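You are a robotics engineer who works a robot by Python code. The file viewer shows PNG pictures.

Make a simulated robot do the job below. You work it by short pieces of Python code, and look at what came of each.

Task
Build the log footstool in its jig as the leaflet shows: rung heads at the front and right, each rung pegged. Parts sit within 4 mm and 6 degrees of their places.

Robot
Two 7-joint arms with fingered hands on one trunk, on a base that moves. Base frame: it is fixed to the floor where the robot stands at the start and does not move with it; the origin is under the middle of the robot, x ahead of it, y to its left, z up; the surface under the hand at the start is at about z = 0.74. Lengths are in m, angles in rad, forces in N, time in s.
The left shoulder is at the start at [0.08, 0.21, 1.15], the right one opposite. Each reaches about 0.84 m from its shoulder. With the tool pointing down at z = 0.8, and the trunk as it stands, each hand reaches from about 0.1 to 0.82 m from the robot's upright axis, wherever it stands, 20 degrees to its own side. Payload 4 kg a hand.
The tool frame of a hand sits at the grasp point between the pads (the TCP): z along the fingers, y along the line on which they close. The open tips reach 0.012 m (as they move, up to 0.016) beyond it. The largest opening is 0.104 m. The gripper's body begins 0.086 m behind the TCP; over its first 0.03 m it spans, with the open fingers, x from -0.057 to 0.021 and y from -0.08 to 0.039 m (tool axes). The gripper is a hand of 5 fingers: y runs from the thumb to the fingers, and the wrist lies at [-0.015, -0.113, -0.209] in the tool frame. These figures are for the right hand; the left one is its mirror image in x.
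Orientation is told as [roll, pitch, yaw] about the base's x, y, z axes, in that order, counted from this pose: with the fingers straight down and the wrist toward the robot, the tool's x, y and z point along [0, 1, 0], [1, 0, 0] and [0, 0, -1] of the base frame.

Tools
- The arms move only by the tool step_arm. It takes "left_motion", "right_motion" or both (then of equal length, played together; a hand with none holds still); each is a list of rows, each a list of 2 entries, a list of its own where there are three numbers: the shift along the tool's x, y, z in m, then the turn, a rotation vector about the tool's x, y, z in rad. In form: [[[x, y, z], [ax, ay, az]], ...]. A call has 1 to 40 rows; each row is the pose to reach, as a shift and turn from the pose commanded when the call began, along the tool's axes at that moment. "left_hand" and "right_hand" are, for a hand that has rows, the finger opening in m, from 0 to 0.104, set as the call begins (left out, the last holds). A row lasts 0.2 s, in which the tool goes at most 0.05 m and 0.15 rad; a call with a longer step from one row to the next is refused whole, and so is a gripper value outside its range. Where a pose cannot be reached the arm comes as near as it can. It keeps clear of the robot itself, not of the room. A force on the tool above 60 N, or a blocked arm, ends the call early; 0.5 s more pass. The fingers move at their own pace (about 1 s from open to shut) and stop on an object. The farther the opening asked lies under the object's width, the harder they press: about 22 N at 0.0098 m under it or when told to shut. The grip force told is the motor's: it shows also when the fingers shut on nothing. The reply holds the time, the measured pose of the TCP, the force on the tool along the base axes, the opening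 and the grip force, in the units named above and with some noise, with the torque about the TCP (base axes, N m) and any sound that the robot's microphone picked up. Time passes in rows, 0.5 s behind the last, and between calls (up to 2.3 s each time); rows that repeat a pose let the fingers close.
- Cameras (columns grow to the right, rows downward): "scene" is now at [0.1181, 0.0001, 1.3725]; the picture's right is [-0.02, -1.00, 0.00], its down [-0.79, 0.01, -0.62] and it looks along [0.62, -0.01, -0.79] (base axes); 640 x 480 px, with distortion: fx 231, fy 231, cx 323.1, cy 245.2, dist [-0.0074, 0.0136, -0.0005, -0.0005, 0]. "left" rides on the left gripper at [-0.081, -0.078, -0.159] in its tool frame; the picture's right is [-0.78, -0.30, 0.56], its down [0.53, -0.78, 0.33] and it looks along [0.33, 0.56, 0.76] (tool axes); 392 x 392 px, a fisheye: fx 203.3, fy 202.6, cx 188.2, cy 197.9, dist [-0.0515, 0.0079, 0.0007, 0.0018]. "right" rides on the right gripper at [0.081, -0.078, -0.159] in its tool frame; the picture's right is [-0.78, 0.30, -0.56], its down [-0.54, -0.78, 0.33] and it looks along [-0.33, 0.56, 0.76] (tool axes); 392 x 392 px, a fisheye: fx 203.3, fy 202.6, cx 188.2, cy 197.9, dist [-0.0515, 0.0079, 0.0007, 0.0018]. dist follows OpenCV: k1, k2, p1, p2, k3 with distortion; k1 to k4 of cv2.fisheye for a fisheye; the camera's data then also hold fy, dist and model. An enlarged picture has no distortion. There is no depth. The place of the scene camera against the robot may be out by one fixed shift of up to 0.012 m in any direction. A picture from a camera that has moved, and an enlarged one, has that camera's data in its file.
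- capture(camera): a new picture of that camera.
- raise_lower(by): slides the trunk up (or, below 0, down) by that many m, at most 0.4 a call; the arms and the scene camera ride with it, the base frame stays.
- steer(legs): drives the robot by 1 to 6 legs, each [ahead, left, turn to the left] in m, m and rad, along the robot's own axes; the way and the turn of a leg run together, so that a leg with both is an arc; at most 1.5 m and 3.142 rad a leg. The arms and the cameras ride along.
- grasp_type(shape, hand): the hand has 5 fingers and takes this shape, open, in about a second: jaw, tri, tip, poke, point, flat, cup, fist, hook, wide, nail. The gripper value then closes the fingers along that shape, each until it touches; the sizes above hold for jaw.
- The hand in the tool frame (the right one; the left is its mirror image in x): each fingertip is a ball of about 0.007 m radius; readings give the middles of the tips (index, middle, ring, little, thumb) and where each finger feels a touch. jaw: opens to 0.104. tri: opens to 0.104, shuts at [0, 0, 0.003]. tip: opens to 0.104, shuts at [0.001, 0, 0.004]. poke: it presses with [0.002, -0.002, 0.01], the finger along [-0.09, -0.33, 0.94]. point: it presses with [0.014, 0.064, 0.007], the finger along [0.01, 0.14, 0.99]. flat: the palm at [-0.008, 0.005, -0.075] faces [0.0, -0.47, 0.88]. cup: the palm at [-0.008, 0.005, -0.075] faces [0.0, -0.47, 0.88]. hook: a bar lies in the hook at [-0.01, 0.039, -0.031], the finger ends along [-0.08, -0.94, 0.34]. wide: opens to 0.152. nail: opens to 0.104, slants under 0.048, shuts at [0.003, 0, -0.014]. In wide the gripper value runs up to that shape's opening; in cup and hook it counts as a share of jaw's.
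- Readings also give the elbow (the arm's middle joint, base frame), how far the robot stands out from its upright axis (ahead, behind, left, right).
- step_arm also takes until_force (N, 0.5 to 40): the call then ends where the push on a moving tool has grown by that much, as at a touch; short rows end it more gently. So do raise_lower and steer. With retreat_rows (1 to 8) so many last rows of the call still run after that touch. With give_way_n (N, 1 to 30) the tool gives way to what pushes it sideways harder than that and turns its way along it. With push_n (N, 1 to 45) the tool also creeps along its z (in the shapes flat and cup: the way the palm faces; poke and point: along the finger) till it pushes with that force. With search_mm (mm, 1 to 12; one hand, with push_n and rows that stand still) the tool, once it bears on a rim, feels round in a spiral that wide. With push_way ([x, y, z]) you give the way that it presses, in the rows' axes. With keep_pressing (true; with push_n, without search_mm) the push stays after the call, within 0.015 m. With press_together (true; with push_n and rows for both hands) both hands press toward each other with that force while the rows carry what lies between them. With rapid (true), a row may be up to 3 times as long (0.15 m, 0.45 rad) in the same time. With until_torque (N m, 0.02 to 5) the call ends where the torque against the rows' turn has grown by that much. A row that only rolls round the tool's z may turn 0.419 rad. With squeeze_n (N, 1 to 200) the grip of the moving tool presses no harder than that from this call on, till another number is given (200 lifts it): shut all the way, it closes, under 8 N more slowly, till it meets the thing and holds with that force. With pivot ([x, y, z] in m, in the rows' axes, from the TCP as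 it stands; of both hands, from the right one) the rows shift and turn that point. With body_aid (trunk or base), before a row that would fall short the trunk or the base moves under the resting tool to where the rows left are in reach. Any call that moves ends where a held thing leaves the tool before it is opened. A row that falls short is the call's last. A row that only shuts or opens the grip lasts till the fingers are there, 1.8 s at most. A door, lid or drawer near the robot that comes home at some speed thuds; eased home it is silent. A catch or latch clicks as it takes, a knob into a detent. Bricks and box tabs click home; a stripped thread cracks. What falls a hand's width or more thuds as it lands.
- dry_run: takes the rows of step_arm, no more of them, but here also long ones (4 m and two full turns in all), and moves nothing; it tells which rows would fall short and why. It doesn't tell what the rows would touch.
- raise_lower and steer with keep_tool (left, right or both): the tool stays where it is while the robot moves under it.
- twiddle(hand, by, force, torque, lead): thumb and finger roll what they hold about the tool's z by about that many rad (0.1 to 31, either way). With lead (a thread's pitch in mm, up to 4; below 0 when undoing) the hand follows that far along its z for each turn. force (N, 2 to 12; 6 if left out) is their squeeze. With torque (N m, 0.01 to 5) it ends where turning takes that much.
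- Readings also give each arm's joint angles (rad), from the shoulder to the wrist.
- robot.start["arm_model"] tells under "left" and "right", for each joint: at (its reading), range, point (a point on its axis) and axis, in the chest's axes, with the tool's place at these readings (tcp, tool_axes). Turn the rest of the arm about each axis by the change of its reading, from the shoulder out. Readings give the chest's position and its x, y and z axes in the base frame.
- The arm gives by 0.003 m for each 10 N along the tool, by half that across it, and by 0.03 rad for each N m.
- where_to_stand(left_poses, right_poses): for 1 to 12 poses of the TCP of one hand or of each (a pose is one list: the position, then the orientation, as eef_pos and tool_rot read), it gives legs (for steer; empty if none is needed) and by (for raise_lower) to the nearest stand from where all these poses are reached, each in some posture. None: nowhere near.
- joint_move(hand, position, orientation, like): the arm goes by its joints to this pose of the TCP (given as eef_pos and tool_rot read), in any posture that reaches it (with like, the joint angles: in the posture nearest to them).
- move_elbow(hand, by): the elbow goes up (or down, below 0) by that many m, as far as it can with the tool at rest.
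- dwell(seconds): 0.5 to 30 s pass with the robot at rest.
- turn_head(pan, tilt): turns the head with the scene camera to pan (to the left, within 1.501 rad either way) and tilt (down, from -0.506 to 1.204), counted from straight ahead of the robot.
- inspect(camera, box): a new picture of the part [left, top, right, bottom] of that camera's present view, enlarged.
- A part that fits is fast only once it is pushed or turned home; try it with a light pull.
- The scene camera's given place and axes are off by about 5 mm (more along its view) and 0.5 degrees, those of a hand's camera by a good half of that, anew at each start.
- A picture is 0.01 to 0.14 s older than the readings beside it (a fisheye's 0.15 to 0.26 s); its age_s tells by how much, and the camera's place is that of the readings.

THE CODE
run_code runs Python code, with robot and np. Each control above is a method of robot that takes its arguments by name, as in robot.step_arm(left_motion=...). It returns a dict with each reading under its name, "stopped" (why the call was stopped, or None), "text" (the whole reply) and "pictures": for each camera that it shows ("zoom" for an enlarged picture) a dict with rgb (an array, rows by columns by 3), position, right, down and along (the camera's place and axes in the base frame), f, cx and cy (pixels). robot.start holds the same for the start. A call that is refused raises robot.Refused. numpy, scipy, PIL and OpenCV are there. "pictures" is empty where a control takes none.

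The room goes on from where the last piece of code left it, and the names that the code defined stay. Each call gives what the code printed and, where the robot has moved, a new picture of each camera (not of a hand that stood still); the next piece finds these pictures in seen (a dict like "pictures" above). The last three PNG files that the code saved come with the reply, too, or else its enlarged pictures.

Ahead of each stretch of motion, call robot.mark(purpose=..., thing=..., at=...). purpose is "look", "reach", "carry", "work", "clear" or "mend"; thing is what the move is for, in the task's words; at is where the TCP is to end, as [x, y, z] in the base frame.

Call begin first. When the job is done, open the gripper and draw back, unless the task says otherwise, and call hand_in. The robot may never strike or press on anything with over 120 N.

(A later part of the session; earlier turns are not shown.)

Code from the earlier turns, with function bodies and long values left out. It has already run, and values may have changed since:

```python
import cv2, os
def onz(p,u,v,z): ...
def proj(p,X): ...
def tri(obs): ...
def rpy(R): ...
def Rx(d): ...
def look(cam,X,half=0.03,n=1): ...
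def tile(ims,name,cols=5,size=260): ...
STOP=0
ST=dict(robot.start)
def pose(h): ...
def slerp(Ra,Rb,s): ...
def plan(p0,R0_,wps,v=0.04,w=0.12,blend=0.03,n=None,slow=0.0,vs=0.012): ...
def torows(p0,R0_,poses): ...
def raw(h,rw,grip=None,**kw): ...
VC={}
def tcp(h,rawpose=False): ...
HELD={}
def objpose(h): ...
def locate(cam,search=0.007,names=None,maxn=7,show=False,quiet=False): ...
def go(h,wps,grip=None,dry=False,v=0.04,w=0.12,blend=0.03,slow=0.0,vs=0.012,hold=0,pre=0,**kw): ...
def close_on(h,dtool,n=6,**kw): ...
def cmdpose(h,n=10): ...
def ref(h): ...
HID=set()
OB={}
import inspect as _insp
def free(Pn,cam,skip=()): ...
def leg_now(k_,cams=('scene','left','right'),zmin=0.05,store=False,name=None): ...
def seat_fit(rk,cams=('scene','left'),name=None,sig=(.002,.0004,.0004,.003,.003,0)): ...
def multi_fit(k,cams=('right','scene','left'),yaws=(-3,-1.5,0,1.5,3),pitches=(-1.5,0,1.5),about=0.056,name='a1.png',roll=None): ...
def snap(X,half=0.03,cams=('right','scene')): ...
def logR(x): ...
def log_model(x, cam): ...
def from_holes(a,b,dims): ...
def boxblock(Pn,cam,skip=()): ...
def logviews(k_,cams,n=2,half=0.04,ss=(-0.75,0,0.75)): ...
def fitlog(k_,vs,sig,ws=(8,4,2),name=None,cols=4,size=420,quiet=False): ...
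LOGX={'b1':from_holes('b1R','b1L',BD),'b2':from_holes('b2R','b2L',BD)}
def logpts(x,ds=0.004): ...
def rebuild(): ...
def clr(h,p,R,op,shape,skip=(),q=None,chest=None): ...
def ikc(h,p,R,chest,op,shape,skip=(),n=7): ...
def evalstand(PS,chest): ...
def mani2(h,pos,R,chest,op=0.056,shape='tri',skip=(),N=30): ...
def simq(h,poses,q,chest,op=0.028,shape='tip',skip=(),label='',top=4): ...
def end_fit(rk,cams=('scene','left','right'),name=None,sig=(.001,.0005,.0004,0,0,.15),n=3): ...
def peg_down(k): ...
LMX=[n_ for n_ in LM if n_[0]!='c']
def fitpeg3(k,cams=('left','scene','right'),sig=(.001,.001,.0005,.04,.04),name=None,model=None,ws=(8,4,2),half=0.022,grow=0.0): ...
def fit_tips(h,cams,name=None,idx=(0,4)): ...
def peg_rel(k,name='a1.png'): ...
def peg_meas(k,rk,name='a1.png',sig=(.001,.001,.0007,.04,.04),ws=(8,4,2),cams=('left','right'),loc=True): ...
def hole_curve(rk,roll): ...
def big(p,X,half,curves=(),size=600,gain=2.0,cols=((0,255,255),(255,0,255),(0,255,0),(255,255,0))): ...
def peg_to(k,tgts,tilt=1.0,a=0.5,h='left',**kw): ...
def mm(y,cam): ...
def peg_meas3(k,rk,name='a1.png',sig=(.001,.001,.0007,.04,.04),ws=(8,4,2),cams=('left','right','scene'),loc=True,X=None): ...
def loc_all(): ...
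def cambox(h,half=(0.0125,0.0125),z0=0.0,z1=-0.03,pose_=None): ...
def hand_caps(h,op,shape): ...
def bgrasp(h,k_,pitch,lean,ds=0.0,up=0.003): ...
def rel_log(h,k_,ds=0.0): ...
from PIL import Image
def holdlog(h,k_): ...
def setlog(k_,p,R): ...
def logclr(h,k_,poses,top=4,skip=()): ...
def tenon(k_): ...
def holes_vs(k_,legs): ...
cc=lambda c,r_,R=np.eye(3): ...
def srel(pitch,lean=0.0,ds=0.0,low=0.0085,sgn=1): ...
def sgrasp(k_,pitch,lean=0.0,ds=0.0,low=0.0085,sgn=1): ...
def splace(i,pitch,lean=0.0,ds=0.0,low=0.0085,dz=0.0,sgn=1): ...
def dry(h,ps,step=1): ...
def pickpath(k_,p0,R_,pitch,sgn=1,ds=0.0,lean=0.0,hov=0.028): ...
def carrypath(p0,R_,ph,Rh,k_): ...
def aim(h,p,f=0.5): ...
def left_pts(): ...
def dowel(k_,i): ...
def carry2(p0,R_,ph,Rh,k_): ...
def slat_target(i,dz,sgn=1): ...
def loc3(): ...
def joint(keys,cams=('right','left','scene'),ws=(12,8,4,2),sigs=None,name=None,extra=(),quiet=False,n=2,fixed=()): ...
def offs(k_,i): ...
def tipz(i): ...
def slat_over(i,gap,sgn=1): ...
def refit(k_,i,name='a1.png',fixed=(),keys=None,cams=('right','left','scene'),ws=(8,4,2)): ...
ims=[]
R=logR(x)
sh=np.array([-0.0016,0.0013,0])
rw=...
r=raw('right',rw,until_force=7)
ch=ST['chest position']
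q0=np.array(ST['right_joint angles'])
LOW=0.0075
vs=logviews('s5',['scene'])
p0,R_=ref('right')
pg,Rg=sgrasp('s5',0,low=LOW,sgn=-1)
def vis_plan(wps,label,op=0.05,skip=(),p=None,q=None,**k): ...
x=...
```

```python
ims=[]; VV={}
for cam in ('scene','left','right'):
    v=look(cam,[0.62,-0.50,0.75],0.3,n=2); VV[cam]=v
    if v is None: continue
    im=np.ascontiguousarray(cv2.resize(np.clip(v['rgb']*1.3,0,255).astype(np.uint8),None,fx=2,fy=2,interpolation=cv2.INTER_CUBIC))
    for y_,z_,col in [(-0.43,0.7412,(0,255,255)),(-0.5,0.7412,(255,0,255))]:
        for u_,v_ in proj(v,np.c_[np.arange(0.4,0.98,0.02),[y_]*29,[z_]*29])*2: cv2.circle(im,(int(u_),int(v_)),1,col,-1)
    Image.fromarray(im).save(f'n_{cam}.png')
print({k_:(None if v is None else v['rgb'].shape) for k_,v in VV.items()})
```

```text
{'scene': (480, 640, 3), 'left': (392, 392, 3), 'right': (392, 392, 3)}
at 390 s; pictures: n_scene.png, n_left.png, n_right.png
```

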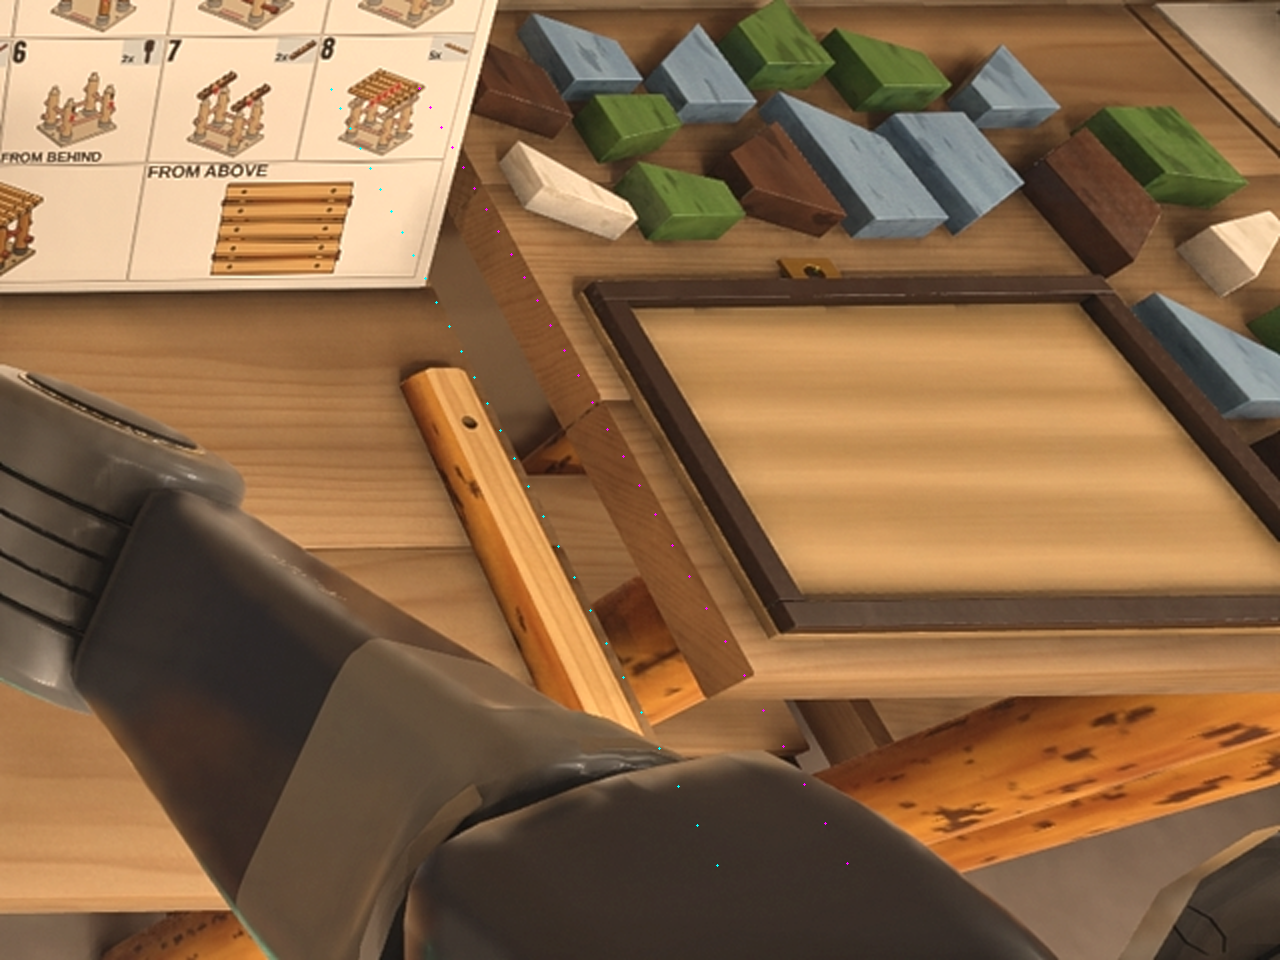

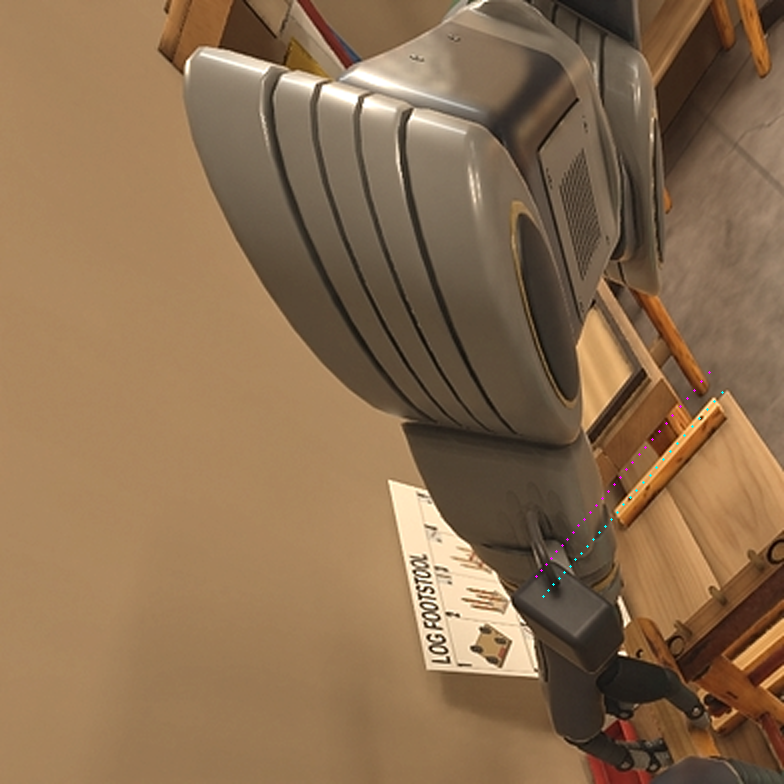

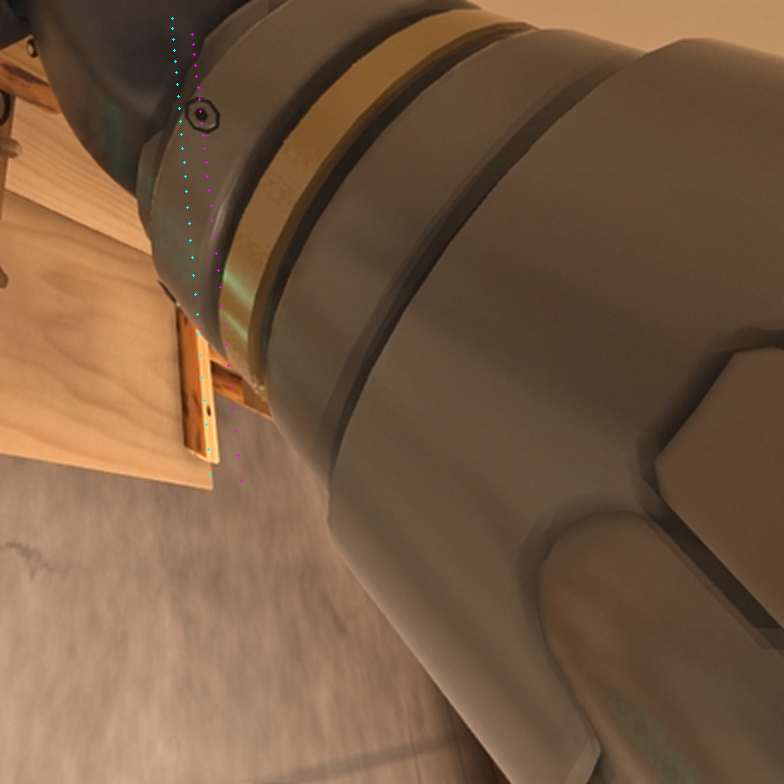

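```python
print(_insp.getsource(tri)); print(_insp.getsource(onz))
X0=onz(VV['scene'],(752/2,674/2),0.80); print(X0)
v1=look('scene',X0,0.06,n=3); v2=look('left',X0,0.1,n=3)
im2=np.ascontiguousarray(cv2.resize(np.clip(v2['rgb']*1.3,0,255).astype(np.uint8),None,fx=2.5,fy=2.5,interpolation=cv2.INTER_CUBIC))
for z_ in np.arange(0.74,0.90,0.02):
    X=onz(VV['scene'],(752/2,674/2),z_); u_,v_=proj(v2,X)[0]*2.5; cv2.circle(im2,(int(u_),int(v_)),3,(0,255,255),1); cv2.putText(im2,'%.2f'%z_,(int(u_)+8,int(v_)),0,0.5,(255,255,255)); print(round(z_,2),X)
Image.fromarray(im2).save('a1.png')
```

```text
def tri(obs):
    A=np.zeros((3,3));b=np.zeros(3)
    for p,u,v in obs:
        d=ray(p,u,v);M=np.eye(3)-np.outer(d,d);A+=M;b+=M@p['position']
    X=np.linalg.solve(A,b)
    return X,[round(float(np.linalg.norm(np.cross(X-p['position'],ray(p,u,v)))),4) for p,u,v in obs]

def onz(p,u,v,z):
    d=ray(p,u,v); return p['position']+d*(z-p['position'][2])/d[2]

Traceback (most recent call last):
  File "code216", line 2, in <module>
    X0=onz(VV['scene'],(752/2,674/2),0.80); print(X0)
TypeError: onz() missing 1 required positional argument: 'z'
at 390 s; pictures: none, as the robot has not moved
```

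```python
X0=onz(VV['scene'],752/2,674/2,0.80); print(X0)
v2=look('left',X0,0.12,n=3)
im2=np.ascontiguousarray(cv2.resize(np.clip(v2['rgb']*1.3,0,255).astype(np.uint8),None,fx=2.5,fy=2.5,interpolation=cv2.INTER_CUBIC))
for z_ in np.arange(0.74,0.90,0.02):
    X=onz(VV['scene'],752/2,674/2,z_); u_,v_=proj(v2,X)[0]*2.5; cv2.circle(im2,(int(u_),int(v_)),3,(0,255,255),1); cv2.putText(im2,'%.2f'%z_,(int(u_)+8,int(v_)),0,0.5,(255,255,255)); print(round(z_,2),X)
Image.fromarray(im2).save('a1.png'); print(tri([(VV['scene'],752/2,674/2),(VV['left'],661/2,377/2)]))
```

```text
[ 0.4814 -0.4536  0.8   ]
0.74 [ 0.5012 -0.5061  0.74  ]
0.76 [ 0.4946 -0.4886  0.76  ]
0.78 [ 0.488  -0.4711  0.78  ]
0.8 [ 0.4814 -0.4536  0.8   ]
0.82 [ 0.4748 -0.436   0.82  ]
0.84 [ 0.4682 -0.4185  0.84  ]
0.86 [ 0.4616 -0.401   0.86  ]
0.88 [ 0.455  -0.3835  0.88  ]
0.9 [ 0.4485 -0.366   0.9   ]
(array([ 0.4764, -0.4389,  0.8171]), [0.0006, 0.0006])
at 390 s; pictures: a1.png
```

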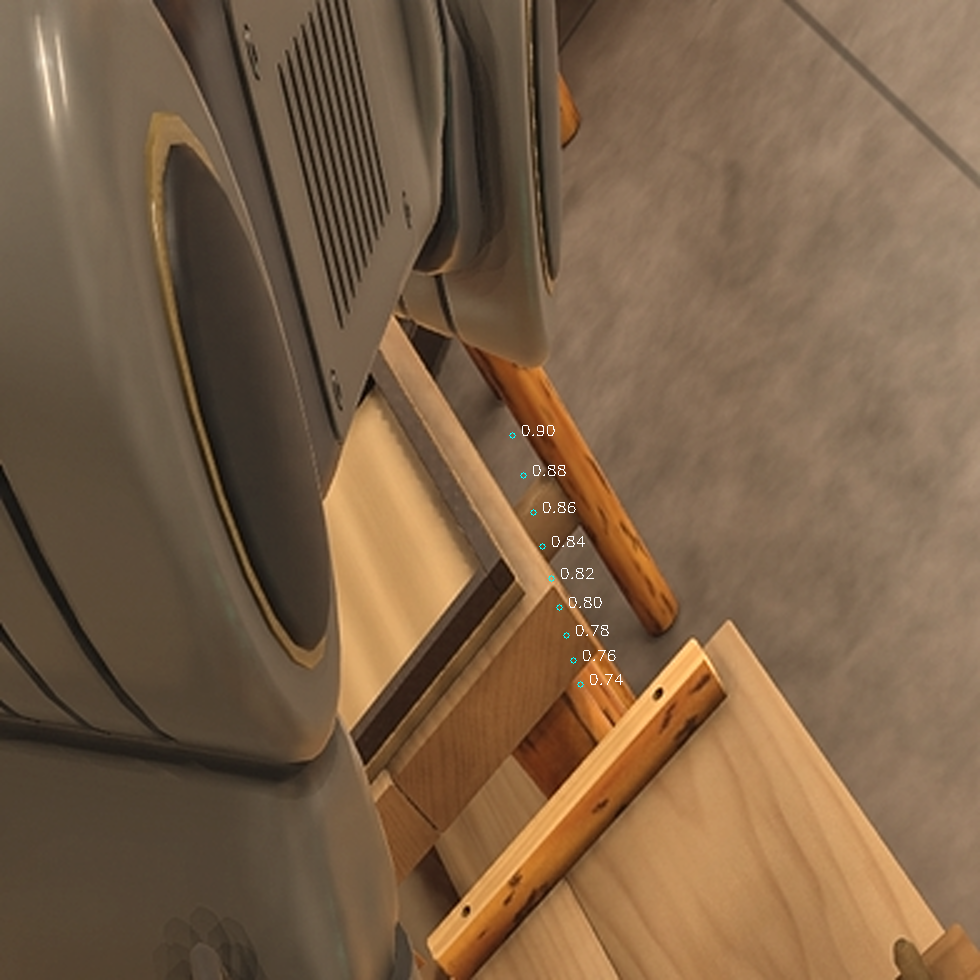

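```python
gx,gz=np.meshgrid(np.arange(0.476,0.97,0.005),np.arange(0.755,0.8171,0.005)); B1=np.c_[gx.ravel(),np.full(gx.size,-0.439),gz.ravel()]
gy,gz=np.meshgrid(np.arange(-0.6,-0.438,0.005),np.arange(0.755,0.8171,0.005)); B2=np.c_[np.full(gy.size,0.476),gy.ravel(),gz.ravel()]
gx,gy=np.meshgrid(np.arange(0.50,0.97,0.008),np.arange(-0.6,-0.452,0.008)); B3=np.c_[gx.ravel(),gy.ravel(),np.full(gx.size,0.84)]
BENCH=np.vstack([B1,B2,B3])
LOGX['s5'][:4]=[0.5568,-0.3977,0.761,np.radians(-0.1)]
def rb():
    rebuild(); OB['lefthand']=left_pts(); OB['bench']=BENCH
rb(); p0,R_=ref('right'); pg,Rg=sgrasp('s5',0,ds=-0.117,low=0.009,sgn=-1); print(pg)
print('middle grip would give',clr('right',*sgrasp('s5',0,low=LOW,sgn=-1),0.048,'tri',('s5','table'),q0,ch)[:2])
wps=[(p0+[0,0,0.045],R_),(np.array([0.61,0.10,1.025]),slerp(R_,Rg,0.12)),(np.array([0.50,-0.22,0.90]),slerp(R_,Rg,0.65)),(pg+[0,0,0.075],Rg),(pg+[0,0,0.026],Rg)]
ps,qq=vis_plan(wps,'s5 end',v=0.04); print(dry('right',ps+[(pg,Rg),(pg+[0,0.06,0],Rg),(pg+[0.117,0.06,0],Rg)]))
qq=simq('right',plan(*ps[-1],[(pg,Rg),(pg+[0,0.06,0],Rg),(pg+[0.117,0.06,0],Rg)]),qq,ch,0.05,'tri',('s5',),'  down',3)
```

```text
[ 0.4397 -0.3981  0.7545]
middle grip would give [(-8, 'bench', 'finger0'), (134, 'b2', 'forearm')]
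s5 end 25 rows err 0.0002 margin 0.26 q [ 1.51  0.32 -0.87  1.13 -0.33 -0.98  1.09] el [ 0.2  -0.09  1.04] [(6, 's4', 'thumbtip', 0), (17, 'bench', 'finger0', 24), (17, 's5', 'thumbtip', 24), (26, 'b2', 'thumbtip', 4), (28, 'table', 'thumbtip', 24)]
['every row is in reach']
  down 8 rows err 0.0001 margin 0.34 q [ 1.01  0.53 -0.92  0.81 -0.26 -1.06  1.55] el [ 0.27 -0.14  1.06] [(2, 'table', 'tip0', 1), (16, 'bench', 'finger0', 0), (155, 'leaflet', 'cam', 7)]
at 390 s; pictures: scene
```

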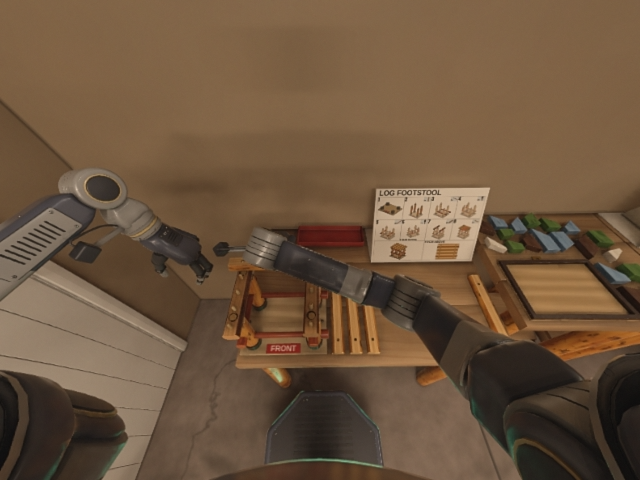

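```python
robot.mark(purpose='reach',thing='second slat',at=[float(a) for a in pg])
r=go('right',wps,grip=0.05,pre=2,v=0.04,hold=2); print(r['stopped'])
locate('scene',quiet=True); VC[('right',STOP)]=np.zeros(6); locate('right',names=LMX)
vs=logviews('s5',['right','scene']); print(len(vs)); x0=LOGX['s5'].copy(); fitlog('s5',vs,[0.003,0.003,0.001,0.02,0.002,0.002],ws=(14,8,4,2),name='a1.png'); rel_log('right','s5',-0.117)
v=look('right',[0.476,-0.439,0.80],0.06,n=2); Image.fromarray(big(v,[0.476,-0.439,0.80],0.07,[B1[::7],np.c_[[0.476]*13,[-0.439]*13,np.arange(0.755,0.8171,0.005)]],size=800,gain=1.4)).save('a2.png')
```

```text
t 397.6 stopped: None
right tcp [ 0.438  -0.3977  0.7846] [ -0.1  -0.1 -89.9] read [0.4387, -0.3968, 0.7835] F [0.1, -0.9, 0.1] M [0.0, -0.01, -0.01] w 0.0503 gf 0.0 
   q [1.471, 0.291, -0.77, 1.161, -0.351, -0.976, 1.035] el [0.2038, -0.0834, 1.0351] chest [0.1303, 0.2021, 1.3228]
  > right joints allow a turn about the tool's z of: [1.396, -2.269]
None
  NOT located right ['s5f', 's5b']
5
s5 [ 0.5573 -0.3983  0.761 ] ypr [-0.04 -0.01  0.06] q 0.85 
tips (along,left,up from the axis) mm [[4.2, -32.1, 36.2], [-14.0, -32.7, 36.3], [-4.7, 33.1, 36.5]] gap [20.9 21.5 21.9] over the table [33.1 33.3 33.5]
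at 398 s; pictures: scene, right, a1.png, a2.png
```

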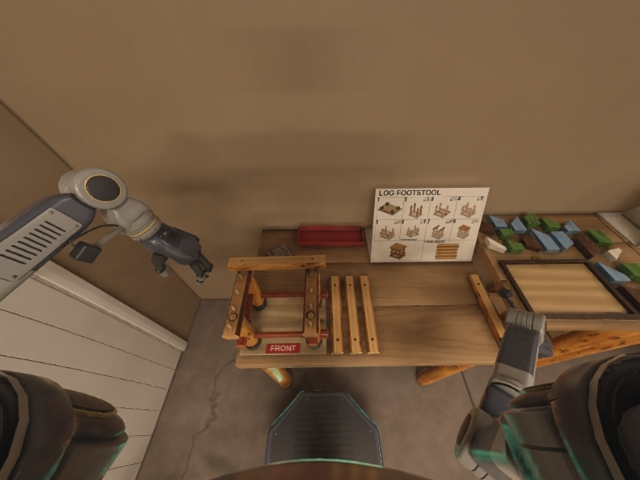

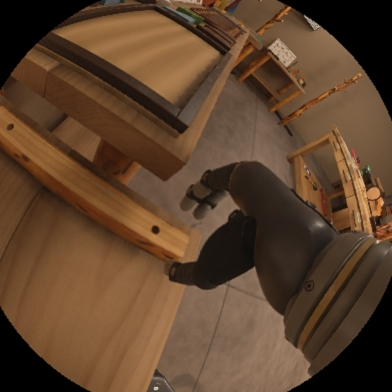

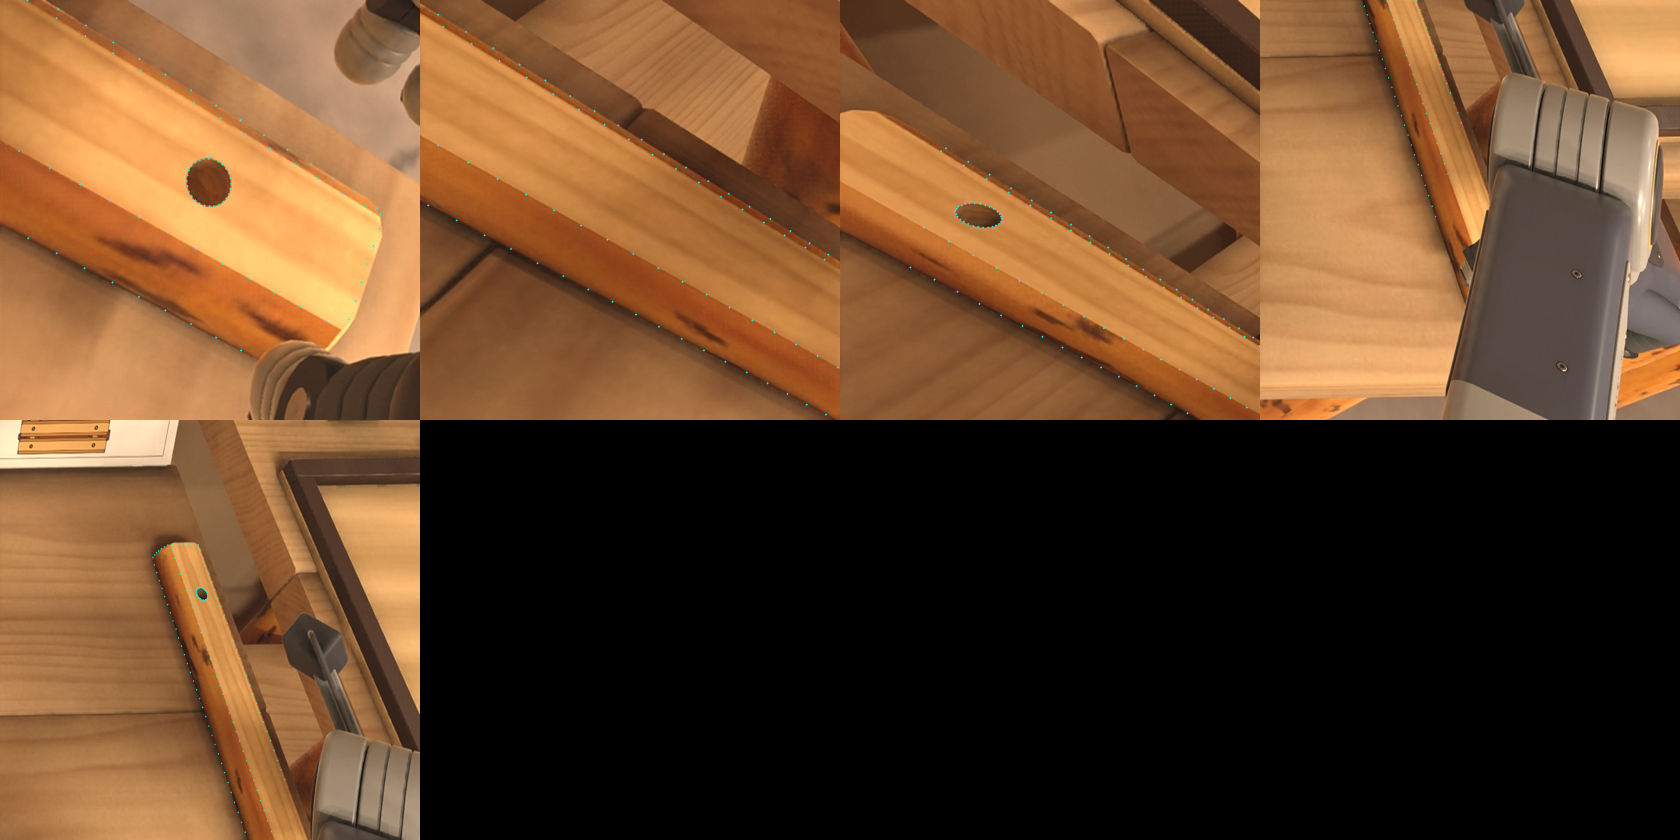

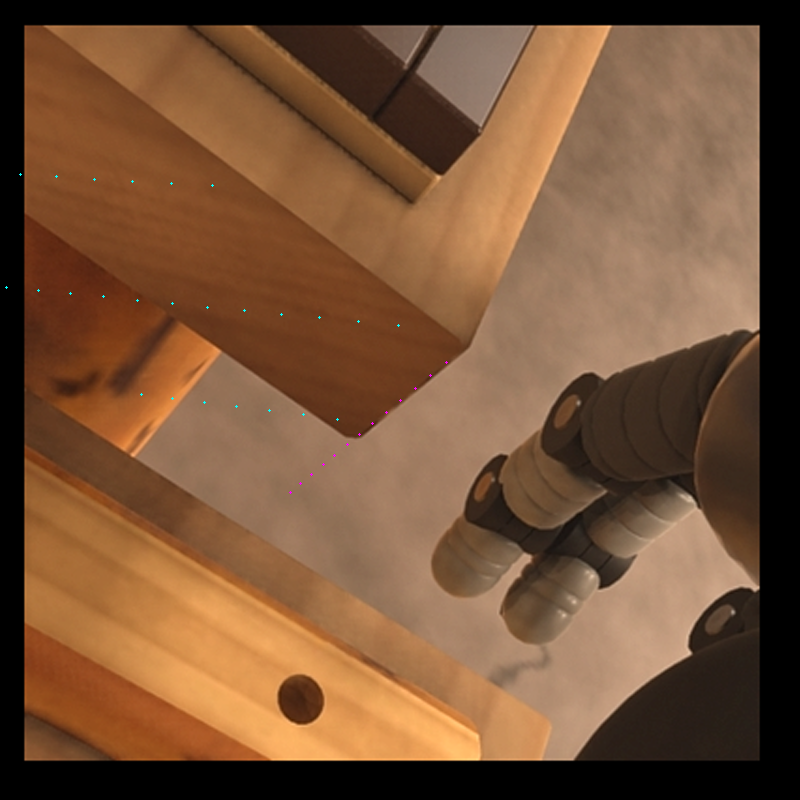

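```python
pg,Rg=sgrasp('s5',0,ds=-0.117,low=0.0088,sgn=-1); print(tcp('right')[0]-ref('right')[0])
r=go('right',[(aim('right',pg),Rg)],v=0.012,hold=1,until_force=3)
VC[('right',STOP)]=np.zeros(6); vs=logviews('s5',['right']); fitlog('s5',vs,[0.003,0.003,0.002,0.02,0.004,0.004],ws=(10,6,3,2)); d=rel_log('right','s5',-0.117)
if d[:,2].mean()<0.0075 and abs((d[0,1]+d[1,1])/2+d[2,1])<0.008:
    r=close_on('right',[0,0,0],n=4,squeeze_n=18)
    if r['right_grasp_force']>10 and r['right_gripper_width']>0.03:
        p0,R_=ref('right'); robot.mark(purpose='work',thing='second slat (slide it clear of the other table)',at=[float(a) for a in p0+[0,0.06,0]])
        holdlog('right','s5'); r=go('right',[(p0+[0,0.06,0.0005],R_)],v=0.014,hold=1)
        setlog('s5',*objpose('right')); LOGX['s5'][4:6]=0; LOGX['s5'][2]=0.761; HID.update(['s5f','s5b'])
```

```text
[-0.0001  0.0006 -0.0006]
t 399.5 stopped: None
right tcp [ 0.4413 -0.3996  0.7541] [  0.   -0.1 -89.9] read [0.4432, -0.3979, 0.7537] F [-0.3, -0.7, 0.4] M [-0.01, -0.03, 0.04] w 0.0503 gf 0.1 
   q [1.417, 0.323, -0.766, 1.023, -0.374, -0.892, 1.124] el [0.2093, -0.0893, 1.0353] chest [0.1303, 0.2021, 1.3228]
  > right joints allow a turn about the tool's z of: [1.222, -2.094]
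s5 [ 0.558  -0.3987  0.7608] ypr [-0.12 -0.    0.53] q 0.85 
tips (along,left,up from the axis) mm [[9.1, -32.8, 5.6], [-9.1, -33.4, 5.8], [0.1, 32.4, 5.4]] gap [5.8 6.5 5.5] over the table [2.1 2.2 2.5]
t 401.2 stopped: None
right tcp [ 0.4414 -0.3998  0.7544] [ -0.2  -0.1 -90. ] read [0.443, -0.3981, 0.7547] F [-0.2, 0.1, 1.5] M [0.0, 0.02, -0.03] w 0.0327 gf 18.4 
   q [1.417, 0.321, -0.766, 1.025, -0.375, -0.894, 1.126] el [0.2093, -0.0893, 1.0353] chest [0.1302, 0.2023, 1.3228]
  > right_touch: [[0.0086, 0.0188, 0.0064], [-0.0084, 0.0191, 0.005], -, -, [-0.0001, -0.0201, 0.0048]]
  > right joints allow a turn about the tool's z of: [1.222, -2.094]
t 402.6 stopped: None
right tcp [ 0.4445 -0.3387  0.7555] [ -0.1  -0.3 -90.1] read [0.4435, -0.3378, 0.7541] F [-0.8, -0.8, 3.0] M [-0.04, -0.02, -0.08] w 0.0331 gf 17.9 
   q [1.426, 0.143, -0.764, 1.196, -0.51, -0.949, 1.159] el [0.202, -0.0415, 1.0247] chest [0.1302, 0.2028, 1.3229]
  > right_touch: [[0.0083, 0.0188, 0.0061], [-0.0089, 0.0186, 0.005], -, -, [0.0, -0.0198, 0.0055]]
  > right joints allow a turn about the tool's z of: [1.571, -2.618]
at 403 s; pictures: scene, right, 8984_zoom.png, 8985_zoom.png, 8986_zoom.png
```

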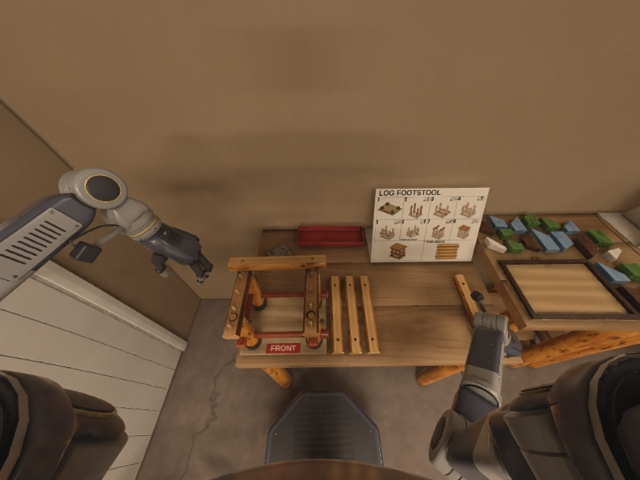

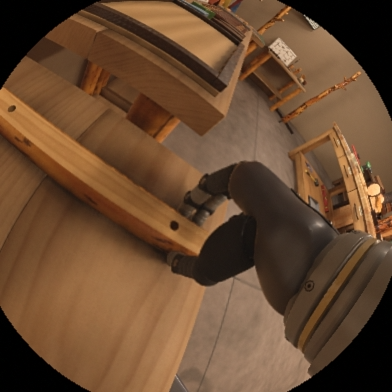

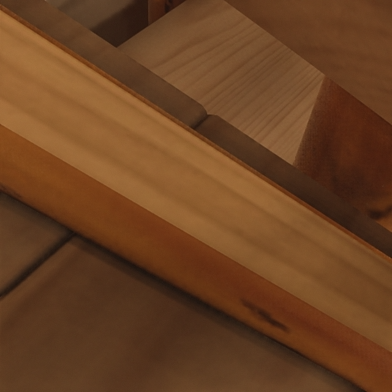

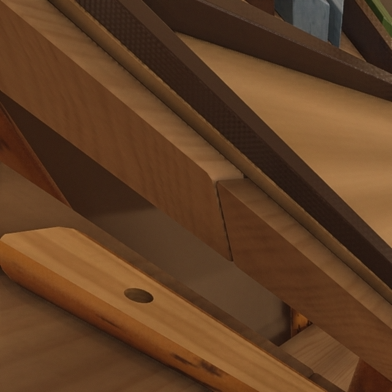

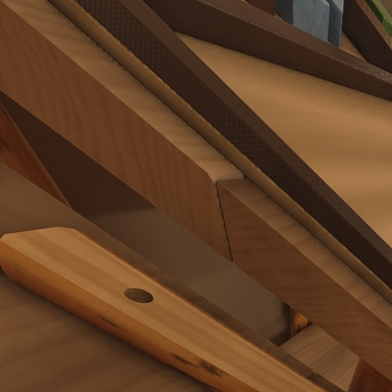

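```python
VC[('right',STOP)]=np.zeros(6); vs=logviews('s5',['right']); fitlog('s5',vs,[0.003,0.003,0.002,0.04,0.004,0.004],ws=(20,12,6,3,2),name='a1.png'); rel_log('right','s5',-0.117)
LOGX['s5'][4:6]=0; rb()
pg,Rg=sgrasp('s5',0,low=LOW,sgn=-1); p0,R_=ref('right'); pa=aim('right',pg)
wps=[(p0+[0.004,0,0.016],R_),(pa+[-0.004,0,0.018],Rg),(pa+[0,0,0.005],Rg)]
ps,qq=vis_plan(wps,'along',0.052,v=0.03,blend=0.02)
robot.mark(purpose='reach',thing='second slat',at=[float(a) for a in pg])
r=go('right',wps,grip=0.052,pre=1,v=0.03,blend=0.02,hold=1)
VC[('right',STOP)]=np.zeros(6); vs=logviews('s5',['right']); fitlog('s5',vs,[0.003,0.003,0.002,0.02,0.004,0.004],ws=(14,8,4,2),name='a1.png'); d=rel_log('right','s5'); print(tcp('right')[0]-ref('right')[0])
```

```text
s5 [ 0.5611 -0.3401  0.7612] ypr [-0.87 -0.15  0.24] q 0.83 
tips (along,left,up from the axis) mm [[9.2, -22.0, 6.5], [-8.8, -23.3, 7.8], [-0.2, 24.0, 7.1]] gap [-4.5 -2.8 -2.4] over the table [3.4 4.6 4.2]
along 7 rows err 0.0 margin 0.45 q [ 0.96  0.53 -0.81  0.79 -0.3  -1.07  1.52] el [ 0.28 -0.13  1.06] [(6, 's5', 'thumbtip', 6), (6, 'table', 'thumbtip', 6), (37, 'bench', 'finger0', 6), (151, 'leaflet', 'cam', 6), (258, 's3', 'forearm', 0)]
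t 405.7 stopped: None
right tcp [ 0.5592 -0.3389  0.7576] [  0.3  -0.3 -90.8] read [0.5619, -0.3381, 0.7568] F [-0.2, 0.8, 0.4] M [0.0, 0.02, -0.02] w 0.0524 gf 0.0 
   q [0.972, 0.518, -0.822, 0.808, -0.305, -1.07, 1.531] el [0.2768, -0.1313, 1.058] chest [0.1308, 0.2008, 1.3232]
  > right joints allow a turn about the tool's z of: [0.698, -2.094]
s5 [ 0.5589 -0.3392  0.7605] ypr [-1.02  0.11  0.53] q 0.81 
tips (along,left,up from the axis) mm [[9.6, -33.6, 9.3], [-9.4, -32.7, 10.6], [0.1, 34.5, 10.1]] gap [7.5 7.  8.5] over the table [5.5 6.8 6.9]
[0.0019 0.001  0.0004]
at 406 s; pictures: scene, right, a1.png
```

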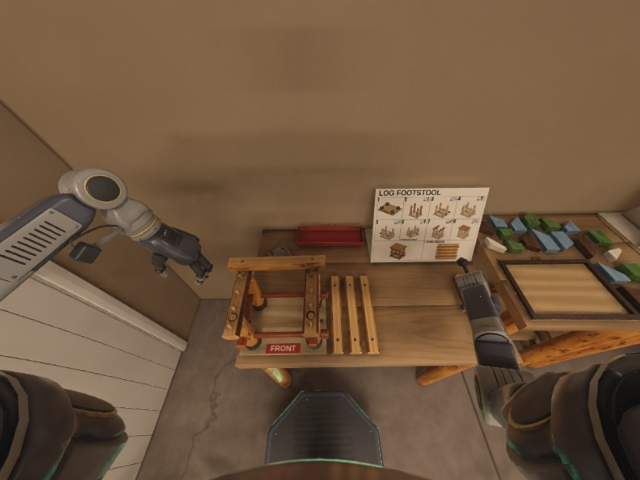

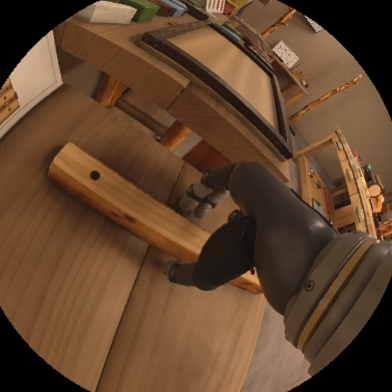

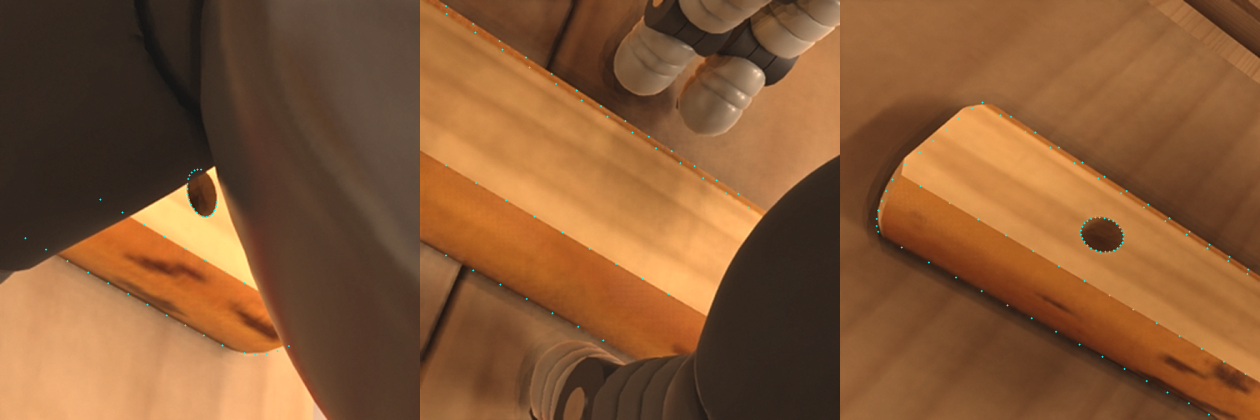

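```python
p0,R_=ref('right'); dz=d[:,2].mean()-0.0025
r=go('right',[(p0+[0,0,-dz],R_)],v=0.004,hold=1,until_force=7)
VC[('right',STOP)]=np.zeros(6); vs=logviews('s5',['right']); fitlog('s5',vs,[0.002,0.002,0.002,0.01,0.004,0.004],ws=(10,6,3,2)); d=rel_log('right','s5')
if d[:,2].mean()<0.0048:
    r=close_on('right',[0,0,0],n=5,squeeze_n=18)
    VC[('right',STOP)]=np.zeros(6); vs=logviews('s5',['right']); fitlog('s5',vs,[0.002,0.002,0.002,0.01,0.004,0.02],ws=(10,6,3,2),name='a1.png'); d=rel_log('right','s5')
```

```text
t 406.4 stopped: None
right tcp [ 0.5608 -0.34    0.7526] [  0.3  -0.4 -90.8] read [0.5604, -0.3391, 0.7504] F [-0.1, -0.3, 3.6] M [0.09, -0.02, 0.03] w 0.0528 gf 0.1 
   q [0.96, 0.524, -0.819, 0.777, -0.307, -1.047, 1.543] el [0.2784, -0.1323, 1.0604] chest [0.1304, 0.2013, 1.3233]
  > right_touch: [[0.0131, 0.0344, 0.013], -, -, -, [0.0026, -0.0382, 0.0112]]
  > right joints allow a turn about the tool's z of: [0.698, -2.094]
s5 [ 0.561  -0.34    0.7605] ypr [-1.01  0.05  0.52] q 0.78 
tips (along,left,up from the axis) mm [[9.2, -34.0, 4.3], [-9.8, -33.1, 5.6], [-1.1, 33.8, 4.9]] gap [6.9 6.1 6.7] over the table [0.5 1.8 1.7]
at 406 s; pictures: scene, right, 9087_zoom.png, 9088_zoom.png, 9089_zoom.png
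```

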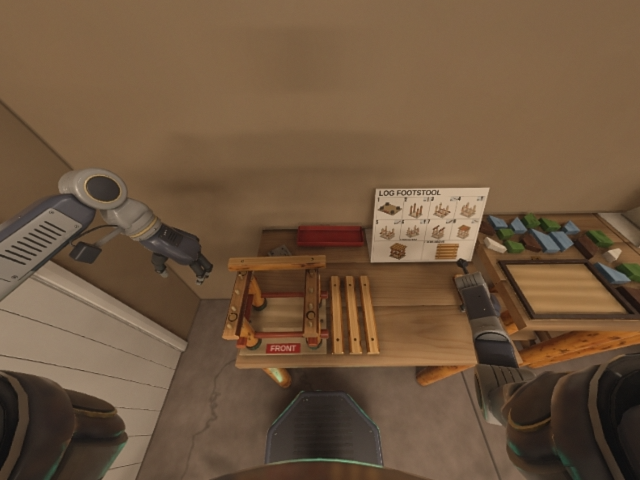

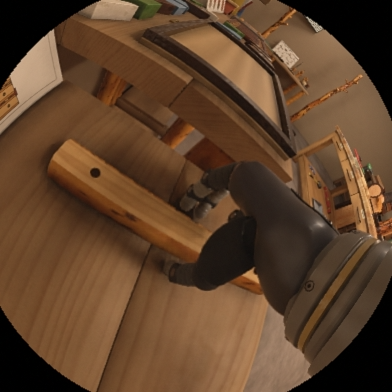

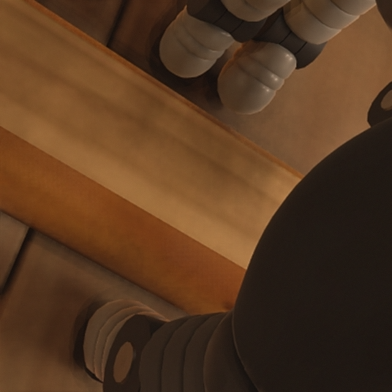

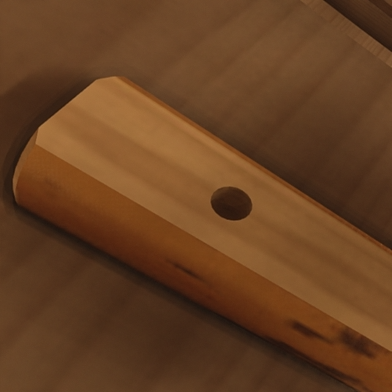

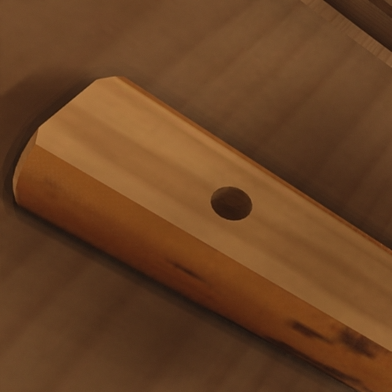

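```python
r=close_on('right',[0,0,0],n=5,squeeze_n=18)
VC[('right',STOP)]=np.zeros(6); vs=logviews('s5',['right']); fitlog('s5',vs,[0.002,0.002,0.002,0.01,0.004,0.02],ws=(10,6,3,2),name='a1.png'); d=rel_log('right','s5')
holdlog('right','s5'); rb(); p0,R_=ref('right'); ph,Rh=slat_over(0,0.014,sgn=-1); print(ph,rpy(Rh))
wps=[(p0+[0,0.002,0.05],R_),(np.array([0.575,-0.2,0.9]),slerp(R_,Rh,0.45)),(np.array([0.56,-0.02,1.04]),slerp(R_,Rh,0.9)),(ph+[0,-0.07,0.02],Rh),(ph+[0,0,0.02],Rh),(ph,Rh)]
ps,qq=vis_plan(wps,'carry',0.034,('s5',),v=0.032,w=0.10,slow=0.012,blend=0.025); logclr('right','s5',ps[1:],7); print(dry('right',ps))
```

```text
t 407.9 stopped: None
right tcp [ 0.5612 -0.3393  0.7528] [  0.4  -0.3 -90.8] read [0.562, -0.3386, 0.752] F [-0.9, -0.1, 3.9] M [0.17, 0.01, 0.0] w 0.036 gf 18.2 
   q [0.96, 0.524, -0.819, 0.777, -0.304, -1.047, 1.543] el [0.2784, -0.1323, 1.0604] chest [0.1295, 0.2013, 1.3237]
  > right_touch: [[0.0092, 0.0165, 0.0037], [-0.0088, 0.016, 0.0032], -, -, [0.0007, -0.0255, 0.0055]]
  > right joints allow a turn about the tool's z of: [0.698, -2.094]
s5 [ 0.5617 -0.3413  0.7581] ypr [-0.72 -0.11 13.4 ] q 0.55 
tips (along,left,up from the axis) mm [[8.0, -21.3, 11.3], [-9.2, -21.3, 11.9], [0.2, 27.7, 0.8]] gap [-3.2 -3.   0.3] over the table [0.6 1.1 1.7]
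[0.5242 0.3251 1.0223] [ 0.0051 -0.2391  0.0137]
carry 30 rows err 0.0002 margin 0.3 q [ 1.26 -0.65 -2.04  1.66 -1.12 -1.19  0.64] el [0.14 0.15 1.08] [(9, 'table', 'thumbtip', 0), (35, 'b2', 'thumbtip', 24), (43, 'bench', 'finger0', 0), (55, 's4', 'tip0', 29), (62, 'leg4', 'thumbtip', 24)]
  held part [(np.float64(19.2), 'lefthand', 26), (np.float64(21.2), 'b1', 28), (np.float64(21.7), 'b2', 28), (np.float64(28.0), 'table', 0), (np.float64(39.9), 's4', 17), (np.float64(49.2), 'leg3', 28), (np.float64(49.8), 'leg2', 28)]
['every row is in reach']
at 408 s; pictures: scene, right, a1.png
```

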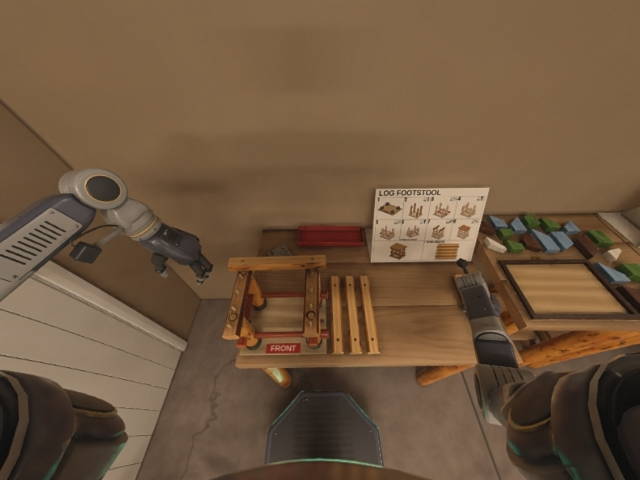

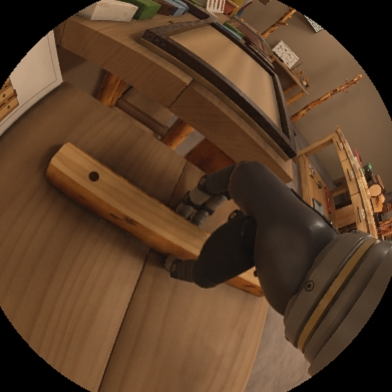

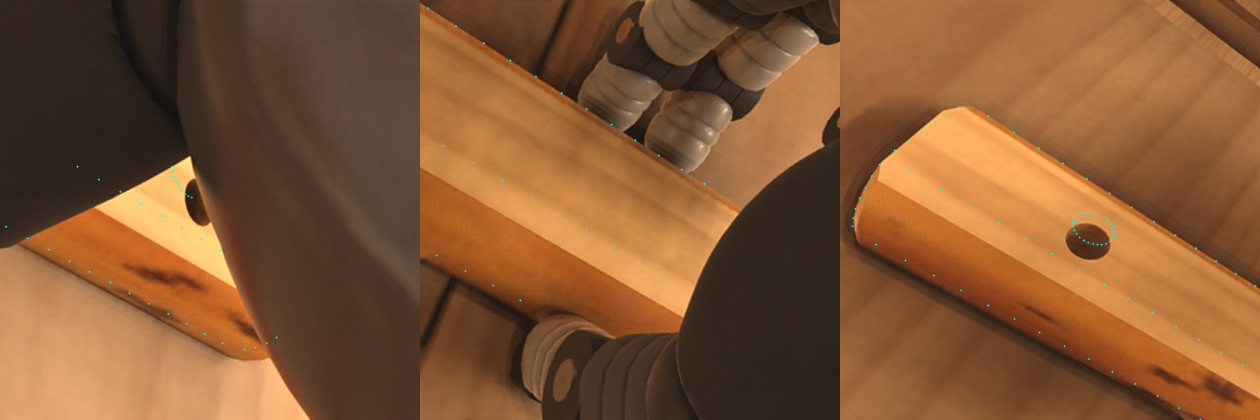

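```python
LOGX['s5'][:6]=[0.5615,-0.3362,0.7607,np.radians(-0.9),0,0]
vs=logviews('s5',['right']); fitlog('s5',vs,[0.002,0.002,0.001,0.01,0.003,0.005],ws=(14,10,6,3,2),name='a1.png'); d=rel_log('right','s5')
holdlog('right','s5'); rb(); p0,R_=ref('right'); ph,Rh=slat_over(0,0.014,sgn=-1); print(ph,rpy(Rh))
wps=[(p0+[0,0.002,0.05],R_),(np.array([0.575,-0.2,0.9]),slerp(R_,Rh,0.45)),(np.array([0.56,-0.02,1.04]),slerp(R_,Rh,0.9)),(ph+[0,-0.07,0.02],Rh),(ph+[0,0,0.02],Rh),(ph,Rh)]
ps,qq=vis_plan(wps,'carry',0.034,('s5',),v=0.032,w=0.10,slow=0.012,blend=0.025); logclr('right','s5',ps[1:],7); print(dry('right',ps))
qq=np.array(ST['right_joint angles'])
for i in range(0,len(ps),3): qq=simq('right',ps[i:i+3],qq,ST['chest position'],0.034,'tri',('s5',),str(ps[i][0].round(2)),0)
```

```text
s5 [ 0.5607 -0.3363  0.7605] ypr [-1.01  0.42  0.27] q 0.83 
tips (along,left,up from the axis) mm [[9.2, -24.7, 4.3], [-8.0, -24.9, 4.6], [1.1, 25.4, 5.1]] gap [-2.3 -2.1 -1.5] over the table [0.6 1.1 1.7]
[0.5279 0.3262 1.0202] [ 0.0141 -0.0098  0.0187]
carry 30 rows err 0.0001 margin 0.13 q [-0.3   0.77 -1.04  1.6   0.03 -1.81  1.27] el [0.4  0.03 1.1 ] [(9, 'table', 'thumbtip', 0), (37, 'b2', 'tip1', 24), (43, 'bench', 'finger0', 0), (43, 's4', 'finger0', 29), (61, 'leg3', 'tip0', 23)]
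  held part [(np.float64(19.2), 'lefthand', 26), (np.float64(21.2), 'b1', 28), (np.float64(21.7), 'b2', 28), (np.float64(33.1), 'table', 0), (np.float64(41.3), 's4', 17), (np.float64(49.2), 'leg3', 28), (np.float64(49.8), 'leg2', 28)]
['every row is in reach']
[ 0.56 -0.34  0.76] 3 rows err 0.0001 margin 0.78 q [ 1.06  0.45 -0.84  1.09 -0.31 -1.21  1.35] el [ 0.25 -0.12  1.05] []
[ 0.56 -0.3   0.82] 3 rows err 0.0 margin 0.69 q [ 1.18  0.31 -0.92  1.4  -0.3  -1.22  1.03] el [ 0.22 -0.09  1.03] []
[ 0.57 -0.25  0.86] 3 rows err 0.0 margin 0.62 q [ 1.25  0.2  -0.98  1.64 -0.23 -1.24  0.71] el [ 0.21 -0.06  1.03] []
[ 0.57 -0.19  0.91] 3 rows err 0.0 margin 0.6 q [ 1.26  0.13 -1.04  1.89 -0.15 -1.35  0.43] el [ 0.2  -0.04  1.02] []
[ 0.57 -0.12  0.96] 3 rows err 0.0001 margin 0.47 q [ 1.17  0.2  -1.11  2.08 -0.01 -1.54  0.33] el [ 0.21 -0.06  1.03] []
[ 0.56 -0.04  1.02] 3 rows err 0.0001 margin 0.31 q [ 0.92  0.36 -1.14  2.17  0.08 -1.7   0.46] el [ 0.25 -0.1   1.04] []
[0.55 0.04 1.04] 3 rows err 0.0001 margin 0.21 q [ 0.56  0.45 -1.18  2.12 -0.01 -1.79  0.76] el [ 0.3  -0.09  1.05] []
[0.54 0.14 1.04] 3 rows err 0.0 margin 0.14 q [ 0.15  0.59 -1.13  1.98 -0.01 -1.87  1.02] el [ 0.36 -0.05  1.07] []
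[0.53 0.23 1.04] 3 rows err 0.0 margin 0.13 q [-0.2   0.75 -1.04  1.73  0.04 -1.87  1.2 ] el [0.4  0.01 1.1 ] []
[0.53 0.32 1.04] 3 rows err 0.0001 margin 0.15 q [-0.3   0.77 -1.04  1.6   0.03 -1.81  1.27] el [0.4  0.03 1.1 ] []
at 408 s; pictures: scene, a1.png
```

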